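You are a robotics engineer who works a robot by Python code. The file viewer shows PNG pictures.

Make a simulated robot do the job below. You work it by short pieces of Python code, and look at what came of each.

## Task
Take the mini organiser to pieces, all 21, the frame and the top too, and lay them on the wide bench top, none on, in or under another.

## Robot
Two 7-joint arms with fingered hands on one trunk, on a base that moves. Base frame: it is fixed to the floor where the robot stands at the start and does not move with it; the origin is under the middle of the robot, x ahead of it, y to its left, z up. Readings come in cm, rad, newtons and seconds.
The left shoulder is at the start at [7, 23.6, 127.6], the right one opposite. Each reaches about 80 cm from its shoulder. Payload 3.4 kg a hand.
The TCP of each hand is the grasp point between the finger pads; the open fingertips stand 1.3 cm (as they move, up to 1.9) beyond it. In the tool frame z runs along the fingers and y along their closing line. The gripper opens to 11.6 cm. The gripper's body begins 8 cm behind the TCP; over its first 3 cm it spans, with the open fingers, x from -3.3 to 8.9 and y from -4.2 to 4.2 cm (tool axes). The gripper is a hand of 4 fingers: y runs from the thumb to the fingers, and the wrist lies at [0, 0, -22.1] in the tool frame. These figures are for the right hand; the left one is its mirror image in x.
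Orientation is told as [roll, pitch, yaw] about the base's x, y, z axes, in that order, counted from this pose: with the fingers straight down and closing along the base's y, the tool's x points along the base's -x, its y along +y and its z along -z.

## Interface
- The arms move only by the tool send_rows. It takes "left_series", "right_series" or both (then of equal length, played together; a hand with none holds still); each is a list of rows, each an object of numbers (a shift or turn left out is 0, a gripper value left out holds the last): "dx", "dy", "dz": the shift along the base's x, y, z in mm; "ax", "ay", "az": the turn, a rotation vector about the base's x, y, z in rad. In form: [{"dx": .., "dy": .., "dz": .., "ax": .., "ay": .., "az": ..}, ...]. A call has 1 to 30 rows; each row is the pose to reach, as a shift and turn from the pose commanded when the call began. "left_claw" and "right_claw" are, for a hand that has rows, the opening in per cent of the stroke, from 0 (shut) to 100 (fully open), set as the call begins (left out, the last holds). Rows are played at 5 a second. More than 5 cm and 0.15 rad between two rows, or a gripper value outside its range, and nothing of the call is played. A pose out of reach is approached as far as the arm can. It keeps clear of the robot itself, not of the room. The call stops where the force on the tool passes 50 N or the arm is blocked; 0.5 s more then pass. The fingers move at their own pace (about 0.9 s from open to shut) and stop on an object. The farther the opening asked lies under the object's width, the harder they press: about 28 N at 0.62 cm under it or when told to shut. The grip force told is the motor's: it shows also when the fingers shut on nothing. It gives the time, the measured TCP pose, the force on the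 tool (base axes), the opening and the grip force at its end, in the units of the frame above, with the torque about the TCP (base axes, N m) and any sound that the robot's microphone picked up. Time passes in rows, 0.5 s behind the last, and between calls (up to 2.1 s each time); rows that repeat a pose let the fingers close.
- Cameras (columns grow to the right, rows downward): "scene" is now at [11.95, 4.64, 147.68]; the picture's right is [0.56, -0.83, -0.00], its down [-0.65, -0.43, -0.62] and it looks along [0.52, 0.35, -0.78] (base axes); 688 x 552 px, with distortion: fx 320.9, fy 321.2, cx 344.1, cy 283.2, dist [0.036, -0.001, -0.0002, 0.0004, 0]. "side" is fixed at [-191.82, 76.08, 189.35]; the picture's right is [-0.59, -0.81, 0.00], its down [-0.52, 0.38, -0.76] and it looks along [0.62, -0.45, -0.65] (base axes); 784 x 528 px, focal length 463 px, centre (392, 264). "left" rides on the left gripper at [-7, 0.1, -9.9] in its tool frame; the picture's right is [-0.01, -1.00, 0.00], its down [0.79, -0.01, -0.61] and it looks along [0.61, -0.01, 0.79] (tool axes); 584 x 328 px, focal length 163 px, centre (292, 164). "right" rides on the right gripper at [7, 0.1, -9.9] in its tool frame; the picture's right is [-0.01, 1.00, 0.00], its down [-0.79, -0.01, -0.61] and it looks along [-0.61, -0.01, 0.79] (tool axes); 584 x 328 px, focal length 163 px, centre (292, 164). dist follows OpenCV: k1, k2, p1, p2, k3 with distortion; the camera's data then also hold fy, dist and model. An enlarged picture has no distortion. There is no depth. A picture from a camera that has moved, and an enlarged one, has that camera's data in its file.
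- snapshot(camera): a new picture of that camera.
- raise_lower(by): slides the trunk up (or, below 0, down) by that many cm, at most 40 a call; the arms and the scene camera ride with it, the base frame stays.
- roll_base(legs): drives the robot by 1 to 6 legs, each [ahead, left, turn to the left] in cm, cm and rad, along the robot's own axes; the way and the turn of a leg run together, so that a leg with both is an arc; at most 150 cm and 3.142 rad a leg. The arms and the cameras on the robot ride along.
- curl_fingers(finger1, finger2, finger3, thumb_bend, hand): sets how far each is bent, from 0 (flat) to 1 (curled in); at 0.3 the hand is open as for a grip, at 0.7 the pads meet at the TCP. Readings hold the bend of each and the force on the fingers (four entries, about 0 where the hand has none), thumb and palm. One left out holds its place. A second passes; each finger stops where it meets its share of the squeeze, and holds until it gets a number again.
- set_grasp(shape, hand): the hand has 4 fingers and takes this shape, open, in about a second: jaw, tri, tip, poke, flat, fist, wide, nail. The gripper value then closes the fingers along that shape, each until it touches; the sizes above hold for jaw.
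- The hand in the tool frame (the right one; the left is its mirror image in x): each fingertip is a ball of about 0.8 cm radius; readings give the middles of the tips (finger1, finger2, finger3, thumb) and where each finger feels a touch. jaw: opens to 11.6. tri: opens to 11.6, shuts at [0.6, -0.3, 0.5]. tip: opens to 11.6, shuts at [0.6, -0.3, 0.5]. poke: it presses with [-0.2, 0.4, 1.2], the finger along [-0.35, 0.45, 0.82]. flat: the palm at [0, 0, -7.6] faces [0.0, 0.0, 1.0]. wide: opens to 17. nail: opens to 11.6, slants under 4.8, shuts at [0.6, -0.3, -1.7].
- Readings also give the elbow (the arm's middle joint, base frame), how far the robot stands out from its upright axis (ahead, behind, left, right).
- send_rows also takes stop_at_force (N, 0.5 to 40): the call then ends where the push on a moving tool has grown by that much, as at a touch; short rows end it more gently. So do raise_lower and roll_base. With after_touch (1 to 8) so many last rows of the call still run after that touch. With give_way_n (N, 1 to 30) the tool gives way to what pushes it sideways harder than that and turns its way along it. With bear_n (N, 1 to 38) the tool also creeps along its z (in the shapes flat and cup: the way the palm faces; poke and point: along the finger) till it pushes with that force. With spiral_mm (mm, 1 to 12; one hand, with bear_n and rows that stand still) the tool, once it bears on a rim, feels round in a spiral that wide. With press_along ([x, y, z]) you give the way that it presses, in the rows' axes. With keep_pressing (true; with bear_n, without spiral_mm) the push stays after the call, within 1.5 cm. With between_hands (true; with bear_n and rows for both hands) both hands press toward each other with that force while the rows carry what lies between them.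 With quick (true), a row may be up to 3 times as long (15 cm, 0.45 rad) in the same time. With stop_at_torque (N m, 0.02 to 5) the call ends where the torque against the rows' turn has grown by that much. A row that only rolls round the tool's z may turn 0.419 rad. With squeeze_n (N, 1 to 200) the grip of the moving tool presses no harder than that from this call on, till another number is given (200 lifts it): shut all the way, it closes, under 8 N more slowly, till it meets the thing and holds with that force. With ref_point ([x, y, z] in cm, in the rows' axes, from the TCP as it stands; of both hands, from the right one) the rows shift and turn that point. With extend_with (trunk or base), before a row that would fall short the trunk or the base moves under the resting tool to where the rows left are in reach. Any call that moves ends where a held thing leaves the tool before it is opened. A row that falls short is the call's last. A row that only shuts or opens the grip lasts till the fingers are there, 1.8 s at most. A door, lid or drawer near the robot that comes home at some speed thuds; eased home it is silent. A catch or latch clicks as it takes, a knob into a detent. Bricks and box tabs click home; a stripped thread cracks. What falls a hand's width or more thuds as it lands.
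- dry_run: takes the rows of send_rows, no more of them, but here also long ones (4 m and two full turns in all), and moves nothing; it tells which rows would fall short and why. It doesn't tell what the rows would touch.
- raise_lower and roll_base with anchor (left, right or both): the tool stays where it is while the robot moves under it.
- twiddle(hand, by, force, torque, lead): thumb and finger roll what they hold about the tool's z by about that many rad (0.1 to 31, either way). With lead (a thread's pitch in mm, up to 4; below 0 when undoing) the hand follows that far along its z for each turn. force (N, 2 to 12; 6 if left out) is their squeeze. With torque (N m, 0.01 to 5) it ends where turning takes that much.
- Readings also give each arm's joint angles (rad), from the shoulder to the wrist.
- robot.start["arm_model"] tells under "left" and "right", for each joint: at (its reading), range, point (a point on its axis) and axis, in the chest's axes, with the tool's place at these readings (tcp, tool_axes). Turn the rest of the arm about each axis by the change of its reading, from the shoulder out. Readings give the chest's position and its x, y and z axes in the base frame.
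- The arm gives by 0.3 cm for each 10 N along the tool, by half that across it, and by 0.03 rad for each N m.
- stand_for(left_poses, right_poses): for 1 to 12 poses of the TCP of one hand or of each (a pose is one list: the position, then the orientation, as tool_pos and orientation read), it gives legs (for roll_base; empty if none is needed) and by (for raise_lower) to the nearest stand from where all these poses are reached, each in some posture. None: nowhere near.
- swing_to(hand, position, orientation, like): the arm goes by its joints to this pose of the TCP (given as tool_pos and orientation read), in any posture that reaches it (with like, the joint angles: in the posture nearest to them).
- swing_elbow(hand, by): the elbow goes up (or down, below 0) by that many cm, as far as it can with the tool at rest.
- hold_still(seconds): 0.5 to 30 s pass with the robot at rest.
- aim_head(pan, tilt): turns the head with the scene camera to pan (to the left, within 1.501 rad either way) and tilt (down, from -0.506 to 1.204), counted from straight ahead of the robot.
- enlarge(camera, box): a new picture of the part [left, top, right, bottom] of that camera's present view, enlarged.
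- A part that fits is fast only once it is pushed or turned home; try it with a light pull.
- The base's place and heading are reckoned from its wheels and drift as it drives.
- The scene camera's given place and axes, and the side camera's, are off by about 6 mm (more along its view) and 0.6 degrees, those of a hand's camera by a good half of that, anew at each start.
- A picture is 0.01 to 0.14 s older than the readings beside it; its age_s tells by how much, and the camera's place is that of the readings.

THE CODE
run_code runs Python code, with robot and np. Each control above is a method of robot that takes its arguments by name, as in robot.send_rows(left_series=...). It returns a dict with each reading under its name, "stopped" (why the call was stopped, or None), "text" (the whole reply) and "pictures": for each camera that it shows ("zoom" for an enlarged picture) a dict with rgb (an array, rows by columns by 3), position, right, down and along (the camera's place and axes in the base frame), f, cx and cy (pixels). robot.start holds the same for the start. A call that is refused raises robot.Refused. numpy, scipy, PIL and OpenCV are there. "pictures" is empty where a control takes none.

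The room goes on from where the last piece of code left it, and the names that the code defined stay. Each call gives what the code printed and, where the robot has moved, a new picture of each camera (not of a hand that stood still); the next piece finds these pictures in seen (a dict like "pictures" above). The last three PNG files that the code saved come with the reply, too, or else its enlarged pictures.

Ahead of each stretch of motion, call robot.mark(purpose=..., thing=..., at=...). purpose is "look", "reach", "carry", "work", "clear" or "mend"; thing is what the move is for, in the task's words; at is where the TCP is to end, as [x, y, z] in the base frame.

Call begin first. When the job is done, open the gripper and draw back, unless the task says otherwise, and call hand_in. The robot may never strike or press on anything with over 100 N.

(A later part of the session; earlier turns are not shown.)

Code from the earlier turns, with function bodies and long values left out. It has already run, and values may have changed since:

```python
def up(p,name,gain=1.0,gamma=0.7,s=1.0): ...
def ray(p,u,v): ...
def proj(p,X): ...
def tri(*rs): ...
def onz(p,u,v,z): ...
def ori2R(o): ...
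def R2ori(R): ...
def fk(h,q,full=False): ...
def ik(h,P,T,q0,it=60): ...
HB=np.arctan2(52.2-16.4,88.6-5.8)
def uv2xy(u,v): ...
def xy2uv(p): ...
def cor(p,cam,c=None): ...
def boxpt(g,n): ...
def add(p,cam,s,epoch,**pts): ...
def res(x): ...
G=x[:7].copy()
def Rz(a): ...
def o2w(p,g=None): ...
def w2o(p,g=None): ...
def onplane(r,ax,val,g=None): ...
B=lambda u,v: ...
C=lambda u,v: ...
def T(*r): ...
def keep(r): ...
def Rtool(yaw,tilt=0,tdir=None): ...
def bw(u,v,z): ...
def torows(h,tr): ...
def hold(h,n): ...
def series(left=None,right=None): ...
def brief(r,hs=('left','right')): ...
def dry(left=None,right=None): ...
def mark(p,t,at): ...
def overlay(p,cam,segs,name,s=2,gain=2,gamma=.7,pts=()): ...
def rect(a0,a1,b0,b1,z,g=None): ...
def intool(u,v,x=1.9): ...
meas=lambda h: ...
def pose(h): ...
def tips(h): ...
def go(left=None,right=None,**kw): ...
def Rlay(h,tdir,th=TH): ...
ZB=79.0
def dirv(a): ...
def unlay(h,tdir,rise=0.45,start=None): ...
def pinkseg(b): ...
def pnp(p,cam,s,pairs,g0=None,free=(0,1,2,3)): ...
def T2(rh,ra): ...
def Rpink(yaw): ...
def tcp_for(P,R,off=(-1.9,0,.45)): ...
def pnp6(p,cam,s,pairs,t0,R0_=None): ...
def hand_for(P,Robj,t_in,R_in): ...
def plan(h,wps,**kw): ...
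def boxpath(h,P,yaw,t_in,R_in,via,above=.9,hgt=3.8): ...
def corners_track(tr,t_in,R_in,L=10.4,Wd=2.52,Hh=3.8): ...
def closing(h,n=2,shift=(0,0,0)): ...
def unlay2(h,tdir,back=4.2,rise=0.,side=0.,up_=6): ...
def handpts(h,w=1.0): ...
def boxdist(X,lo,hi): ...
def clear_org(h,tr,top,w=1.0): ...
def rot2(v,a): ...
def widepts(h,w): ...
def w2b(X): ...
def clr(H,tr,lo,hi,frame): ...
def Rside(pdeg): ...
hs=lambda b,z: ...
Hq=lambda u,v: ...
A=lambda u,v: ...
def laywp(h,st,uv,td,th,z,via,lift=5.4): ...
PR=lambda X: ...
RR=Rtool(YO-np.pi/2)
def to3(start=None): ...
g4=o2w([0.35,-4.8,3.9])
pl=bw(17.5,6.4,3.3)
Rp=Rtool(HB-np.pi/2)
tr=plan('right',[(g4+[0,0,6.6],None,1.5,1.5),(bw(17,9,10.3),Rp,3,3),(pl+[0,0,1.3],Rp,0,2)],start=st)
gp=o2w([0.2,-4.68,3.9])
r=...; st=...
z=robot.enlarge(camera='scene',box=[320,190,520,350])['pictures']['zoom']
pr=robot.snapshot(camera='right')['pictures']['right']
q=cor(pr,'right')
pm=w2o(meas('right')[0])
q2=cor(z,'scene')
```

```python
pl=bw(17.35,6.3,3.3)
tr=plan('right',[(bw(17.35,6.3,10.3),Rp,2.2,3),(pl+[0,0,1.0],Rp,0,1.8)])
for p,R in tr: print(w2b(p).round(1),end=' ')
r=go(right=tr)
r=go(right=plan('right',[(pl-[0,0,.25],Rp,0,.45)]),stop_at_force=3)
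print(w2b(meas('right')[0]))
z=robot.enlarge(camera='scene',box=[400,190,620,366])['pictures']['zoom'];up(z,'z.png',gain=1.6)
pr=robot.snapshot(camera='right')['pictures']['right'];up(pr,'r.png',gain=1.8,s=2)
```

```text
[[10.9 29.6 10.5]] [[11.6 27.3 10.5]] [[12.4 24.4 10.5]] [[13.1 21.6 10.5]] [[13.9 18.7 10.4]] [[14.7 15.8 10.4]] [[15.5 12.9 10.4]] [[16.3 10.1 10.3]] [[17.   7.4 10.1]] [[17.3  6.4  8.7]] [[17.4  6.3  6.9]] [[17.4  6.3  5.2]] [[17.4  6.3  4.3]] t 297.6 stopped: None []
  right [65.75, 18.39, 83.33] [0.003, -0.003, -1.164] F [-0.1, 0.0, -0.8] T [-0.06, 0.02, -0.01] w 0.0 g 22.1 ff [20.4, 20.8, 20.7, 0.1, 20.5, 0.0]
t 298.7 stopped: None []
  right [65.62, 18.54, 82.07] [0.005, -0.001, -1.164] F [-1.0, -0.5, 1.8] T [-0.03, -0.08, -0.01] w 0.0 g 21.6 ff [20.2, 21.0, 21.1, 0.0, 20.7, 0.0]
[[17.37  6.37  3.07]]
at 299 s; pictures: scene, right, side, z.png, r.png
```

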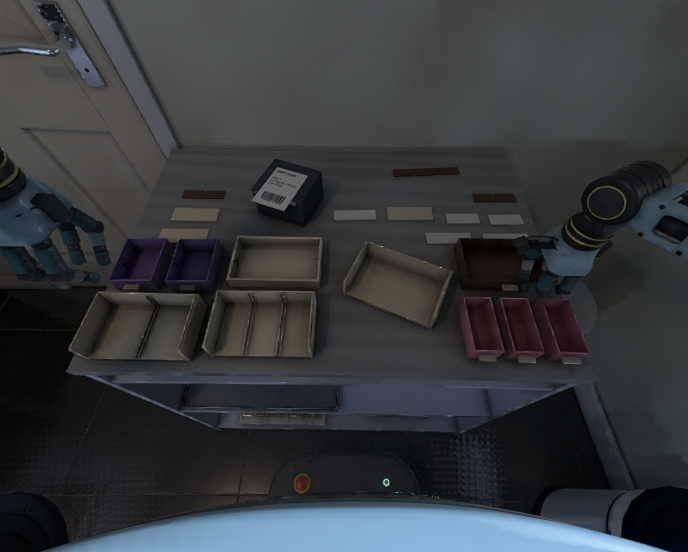

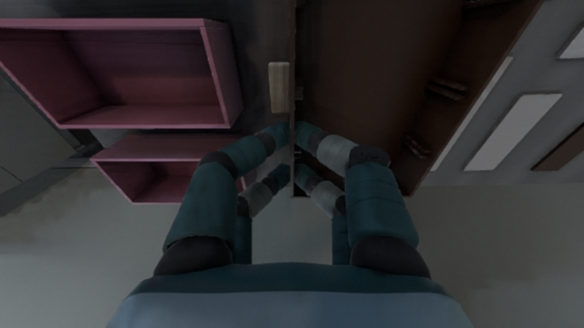

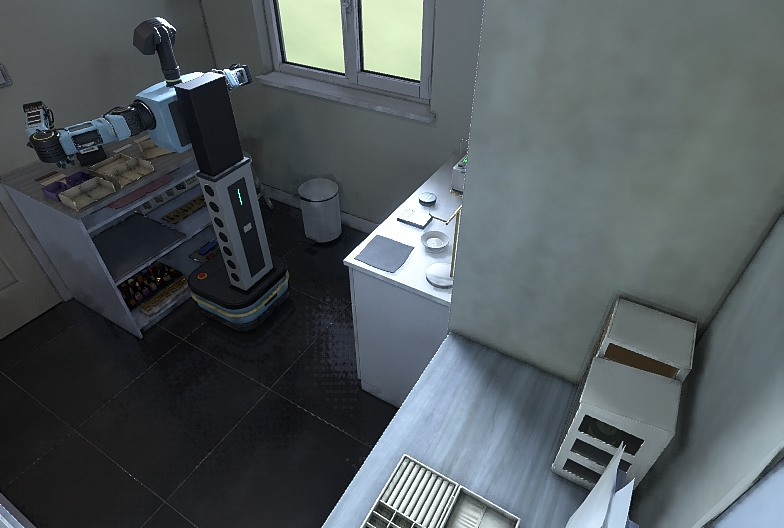

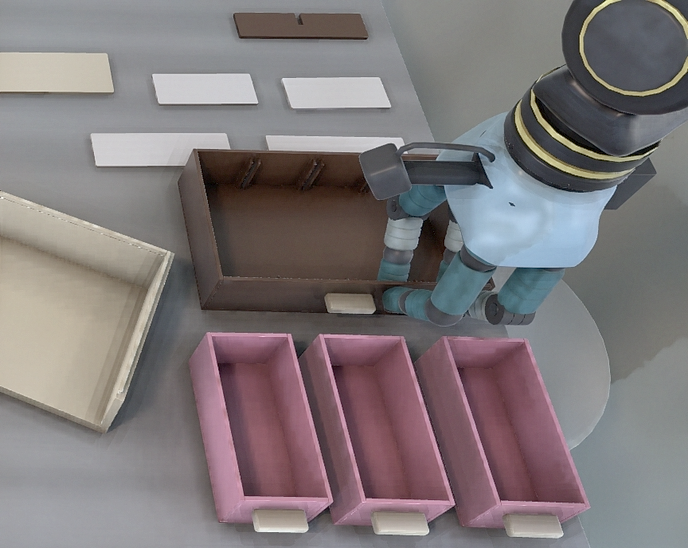

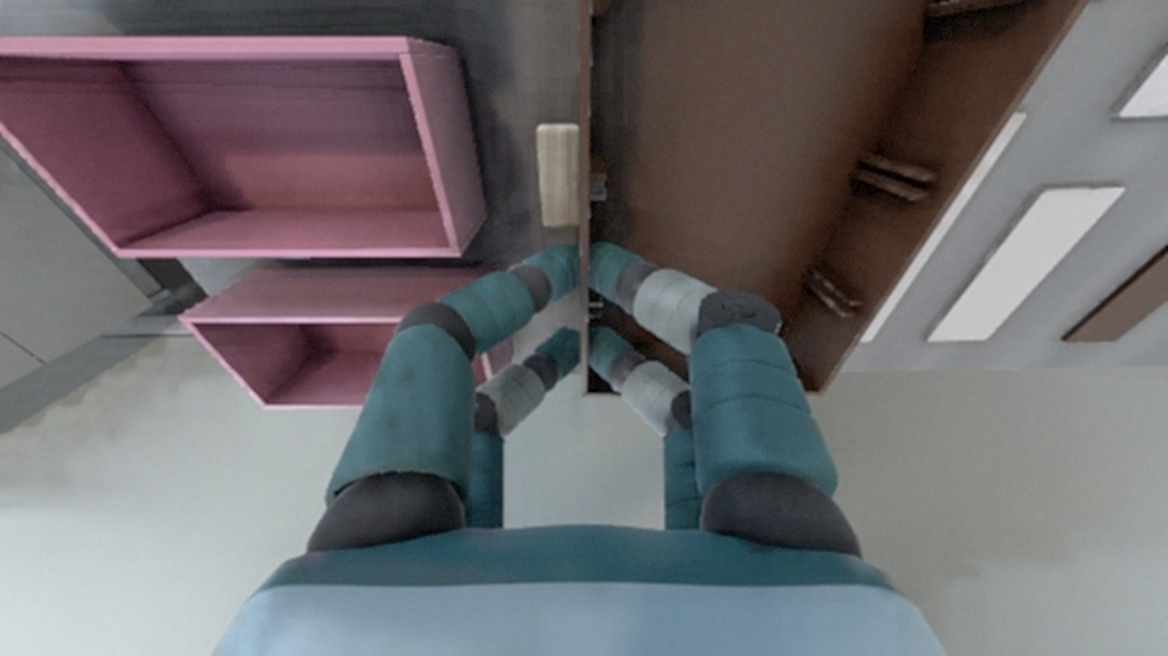

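```python
p,R=pose('right')
print(w2b(pose('left')[0]),np.round(pose('left')[1],2))
endR=bw(4,3,20)
mark('clear','bottom drawer',p+[0,0,7])
r=go(right=[(p+[0,0,.15],R)]+plan('right',[(p+[0,0,7],None,0,2)],start=(p+[0,0,.15],R)),right_claw=7)
trR=plan('right',[(endR,None,0,3)])
pL,RL_=pose('left');endL=pL+[0,0,3]-dirv(HB)*6
trL=plan('left',[(endL,None,0,1.2)])
n=max(len(trR),len(trL));trR+= [trR[-1]]*(n-len(trR));trL+=[trL[-1]]*(n-len(trL))
dd=robot.dry_run(**series(trL,trR))['text'];print(n,dd[:200])
z=robot.enlarge(camera='scene',box=[400,190,620,366])['pictures']['zoom'];up(z,'z.png',gain=1.6)
if 'every row is in reach' in dd and r['stopped'] is None and max(r['right_finger forces'])<.6:
    mark('clear','mini organiser',endR)
    r=go(left=trL,right=trR,left_claw=70,right_claw=70)
p=robot.snapshot(camera='scene')['pictures']['scene']
z=robot.enlarge(camera='scene',box=[50,130,620,400])['pictures']['zoom'];up(z,'z2.png',gain=1.6,s=2)
```

```text
[[10.05 79.96 17.01]] [[ 0.39 -0.92 -0.06]
 [-0.92 -0.39 -0.03]
 [ 0.01  0.06 -1.  ]]
t 300.4 stopped: None []
  right [65.64, 18.38, 88.94] [0.005, -0.001, -1.164] F [0.8, -0.5, 0.2] T [-0.01, 0.0, 0.01] w 1.18 g 0.0 ff [0.1, 0.0, 0.1, 0.1, 0.1, 0.1]
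8 every row is in reach
left fingertips at the last pose, as now bent (base frame): [[21.8, 82.0, 98.6], [23.3, 78.5, 98.6], [26.1, 79.7, 98.4], [24.8, 83.1, 98.4]]
right fingertips at the last pose, as
t 302.6 stopped: None []
  left [24.11, 80.83, 98.85] [0.062, 0.012, 1.977] F [-0.7, -0.5, 0.8] T [0.02, 0.0, -0.02] w 11.85 g 0.0 ff [0.0, 0.1, 0.0, 0.1, 0.1, 0.0]
  right [54.69, 10.18, 99.13] [0.003, 0.001, -1.162] F [0.2, 0.1, 0.4] T [-0.01, -0.04, -0.02] w 11.88 g 0.2 ff [0.0, 0.0, 0.0, 0.0, 0.0, 0.0]
at 303 s; pictures: scene, right, left, side, z.png, z2.png
```

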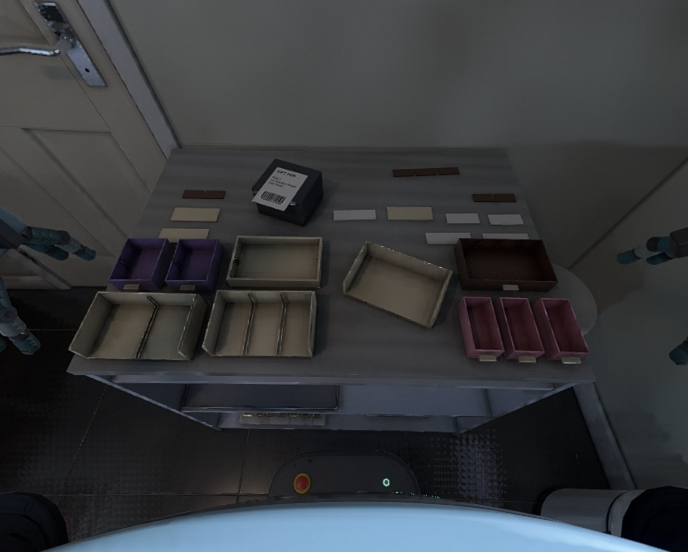

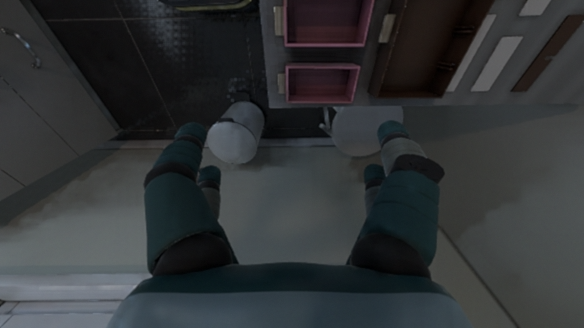

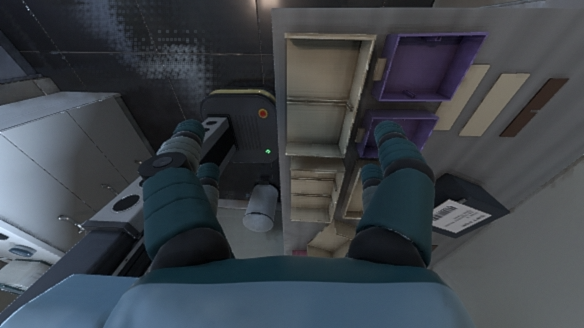

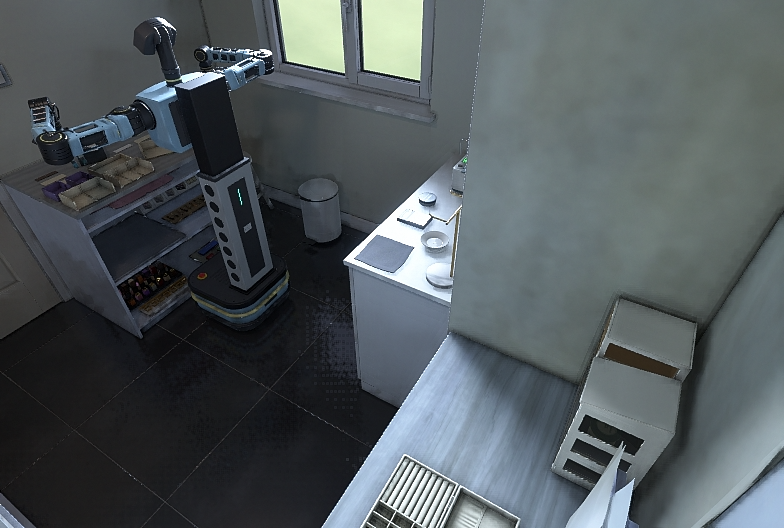

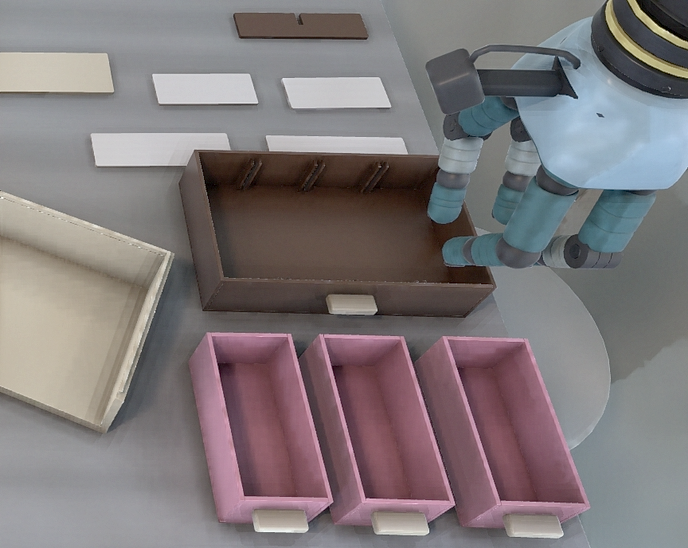

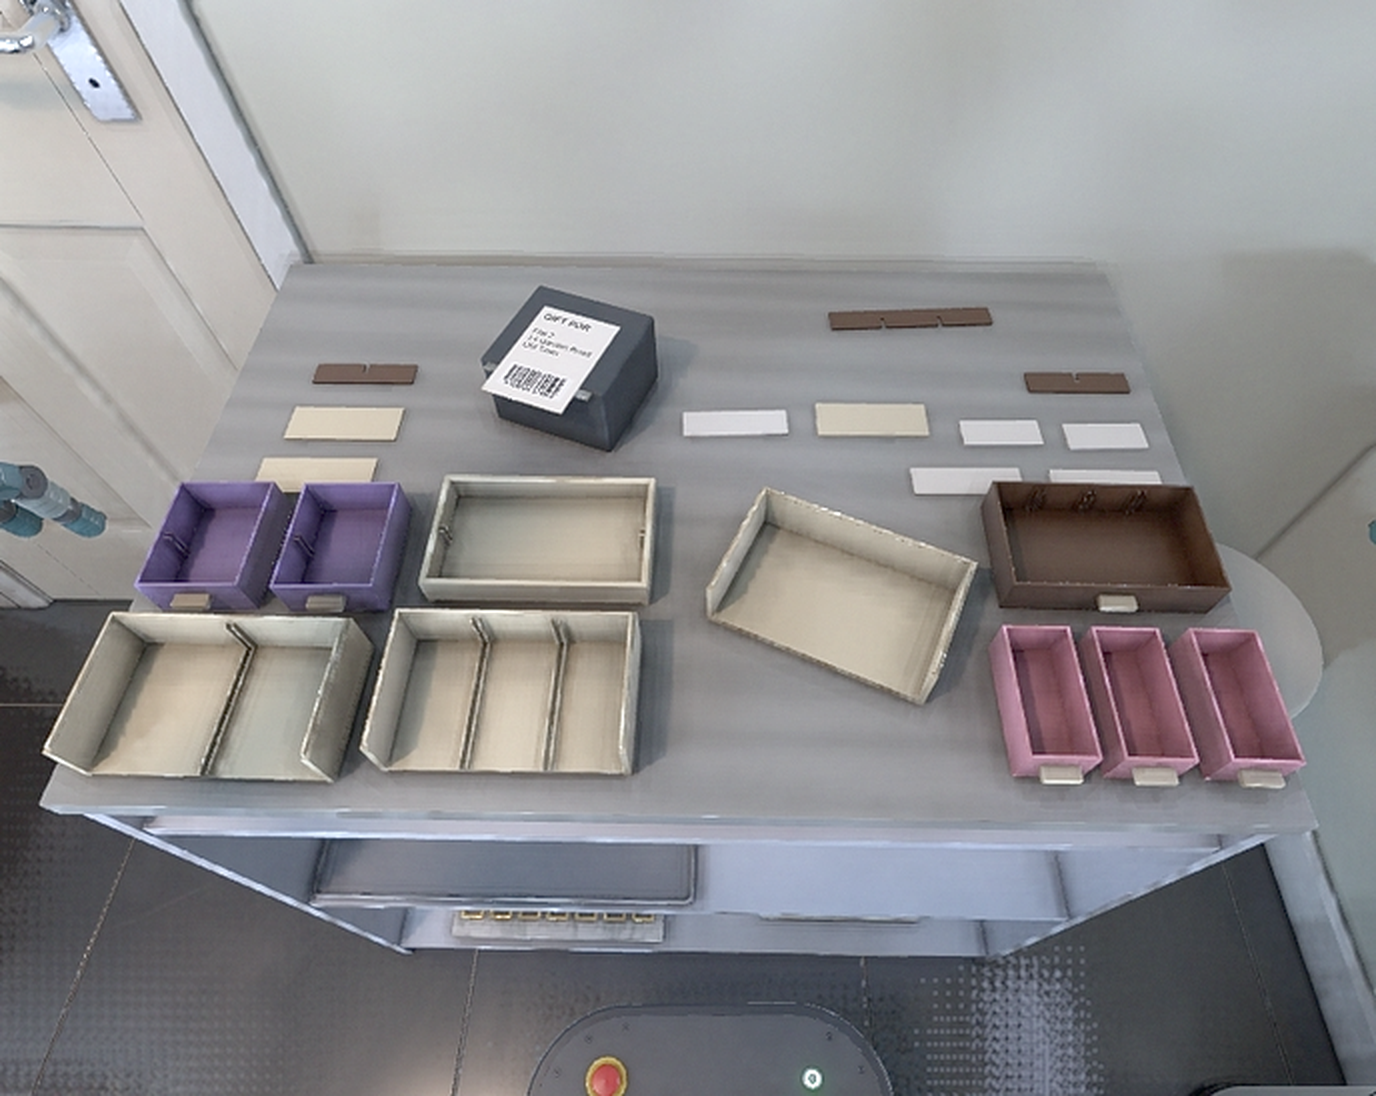

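```python
zr=robot.enlarge(camera='scene',box=[410,200,570,310])['pictures']['zoom'];up(zr,'zr.png',gain=1.6,s=1.5)
zl=robot.enlarge(camera='scene',box=[95,190,255,310])['pictures']['zoom'];up(zl,'zl.png',gain=1.6,s=1.5)
q=cor(z,'scene')
def m(n,uv,h): print(n,w2b(onz(q,uv[0]/2,uv[1]/2,ZB+h)).round(1))
m('brown back-left top',(994,481),3.8);m('brown back-right top',(1192,484),3.8);m('brown front-left foot',(1003,608),0);m('brown front-right foot',(1213,612),0)
m('centre divider near-left',(914,494),.2);m('centre divider far-right',(1019,468),.2);m('right divider far-left',(1049,470),.2);m('right divider far-right',(1158,471),.2)
m('purple back top',(183,482),3.8);m('purple back top',(400,484),3.8);m('partition far',(263,458),.2);m('partition far',(377,459),.2)
m('printer foot',(610,451),0);m('printer foot',(657,383),0)
pl_=robot.enlarge(camera='left',box=[330,0,584,170])['pictures']['zoom'];up(pl_,'l.png',gain=1.5)
```

```text
brown back-left top [[27.8 19.1  3.8]]
brown back-right top [[27.8  2.5  3.8]]
brown front-left foot [[17.5 19.   0. ]]
brown front-right foot [[17.5  1.9  0. ]]
centre divider near-left [[29.2 24.9  0.2]]
centre divider far-right [[32.4 15.   0.2]]
right divider far-left [[32.3 12.3  0.2]]
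right divider far-right [[32.3  2.4  0.2]]
purple back top [[26.3 87.7  3.8]]
purple back top [[26.4 69.3  3.8]]
partition far [[32.2 84.5  0.2]]
partition far [[32.3 74.   0.2]]
printer foot [[33.9 52.6  0. ]]
printer foot [[43.  48.7  0. ]]
at 303 s; pictures: zr.png, zl.png, l.png
```

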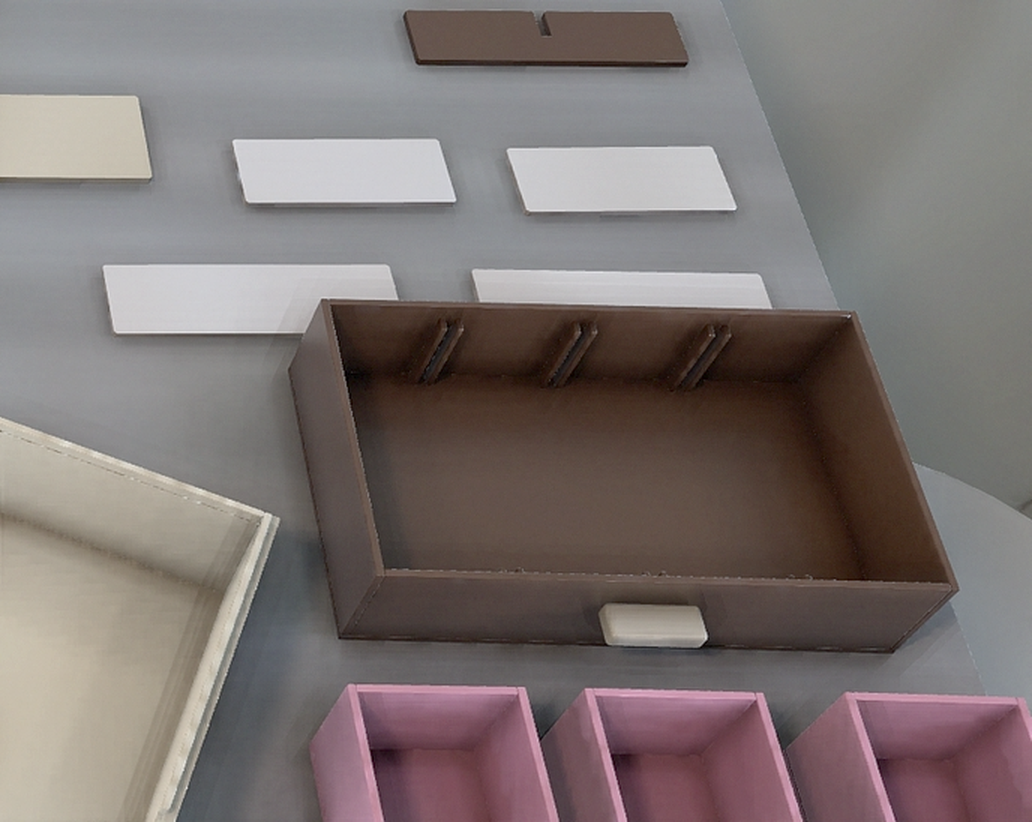

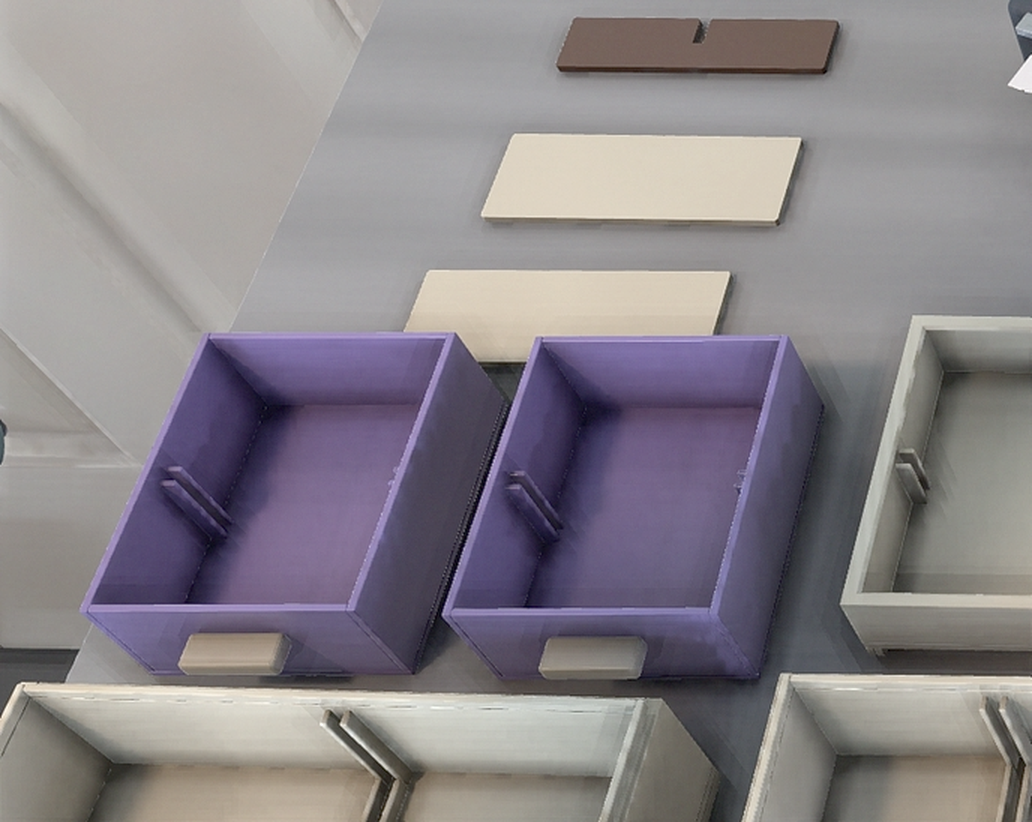

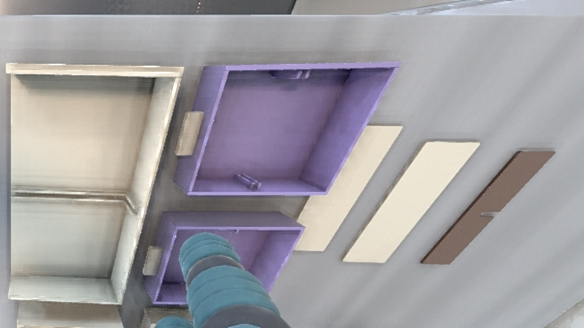

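Request:
hand_in()

```text
Handed in.
```

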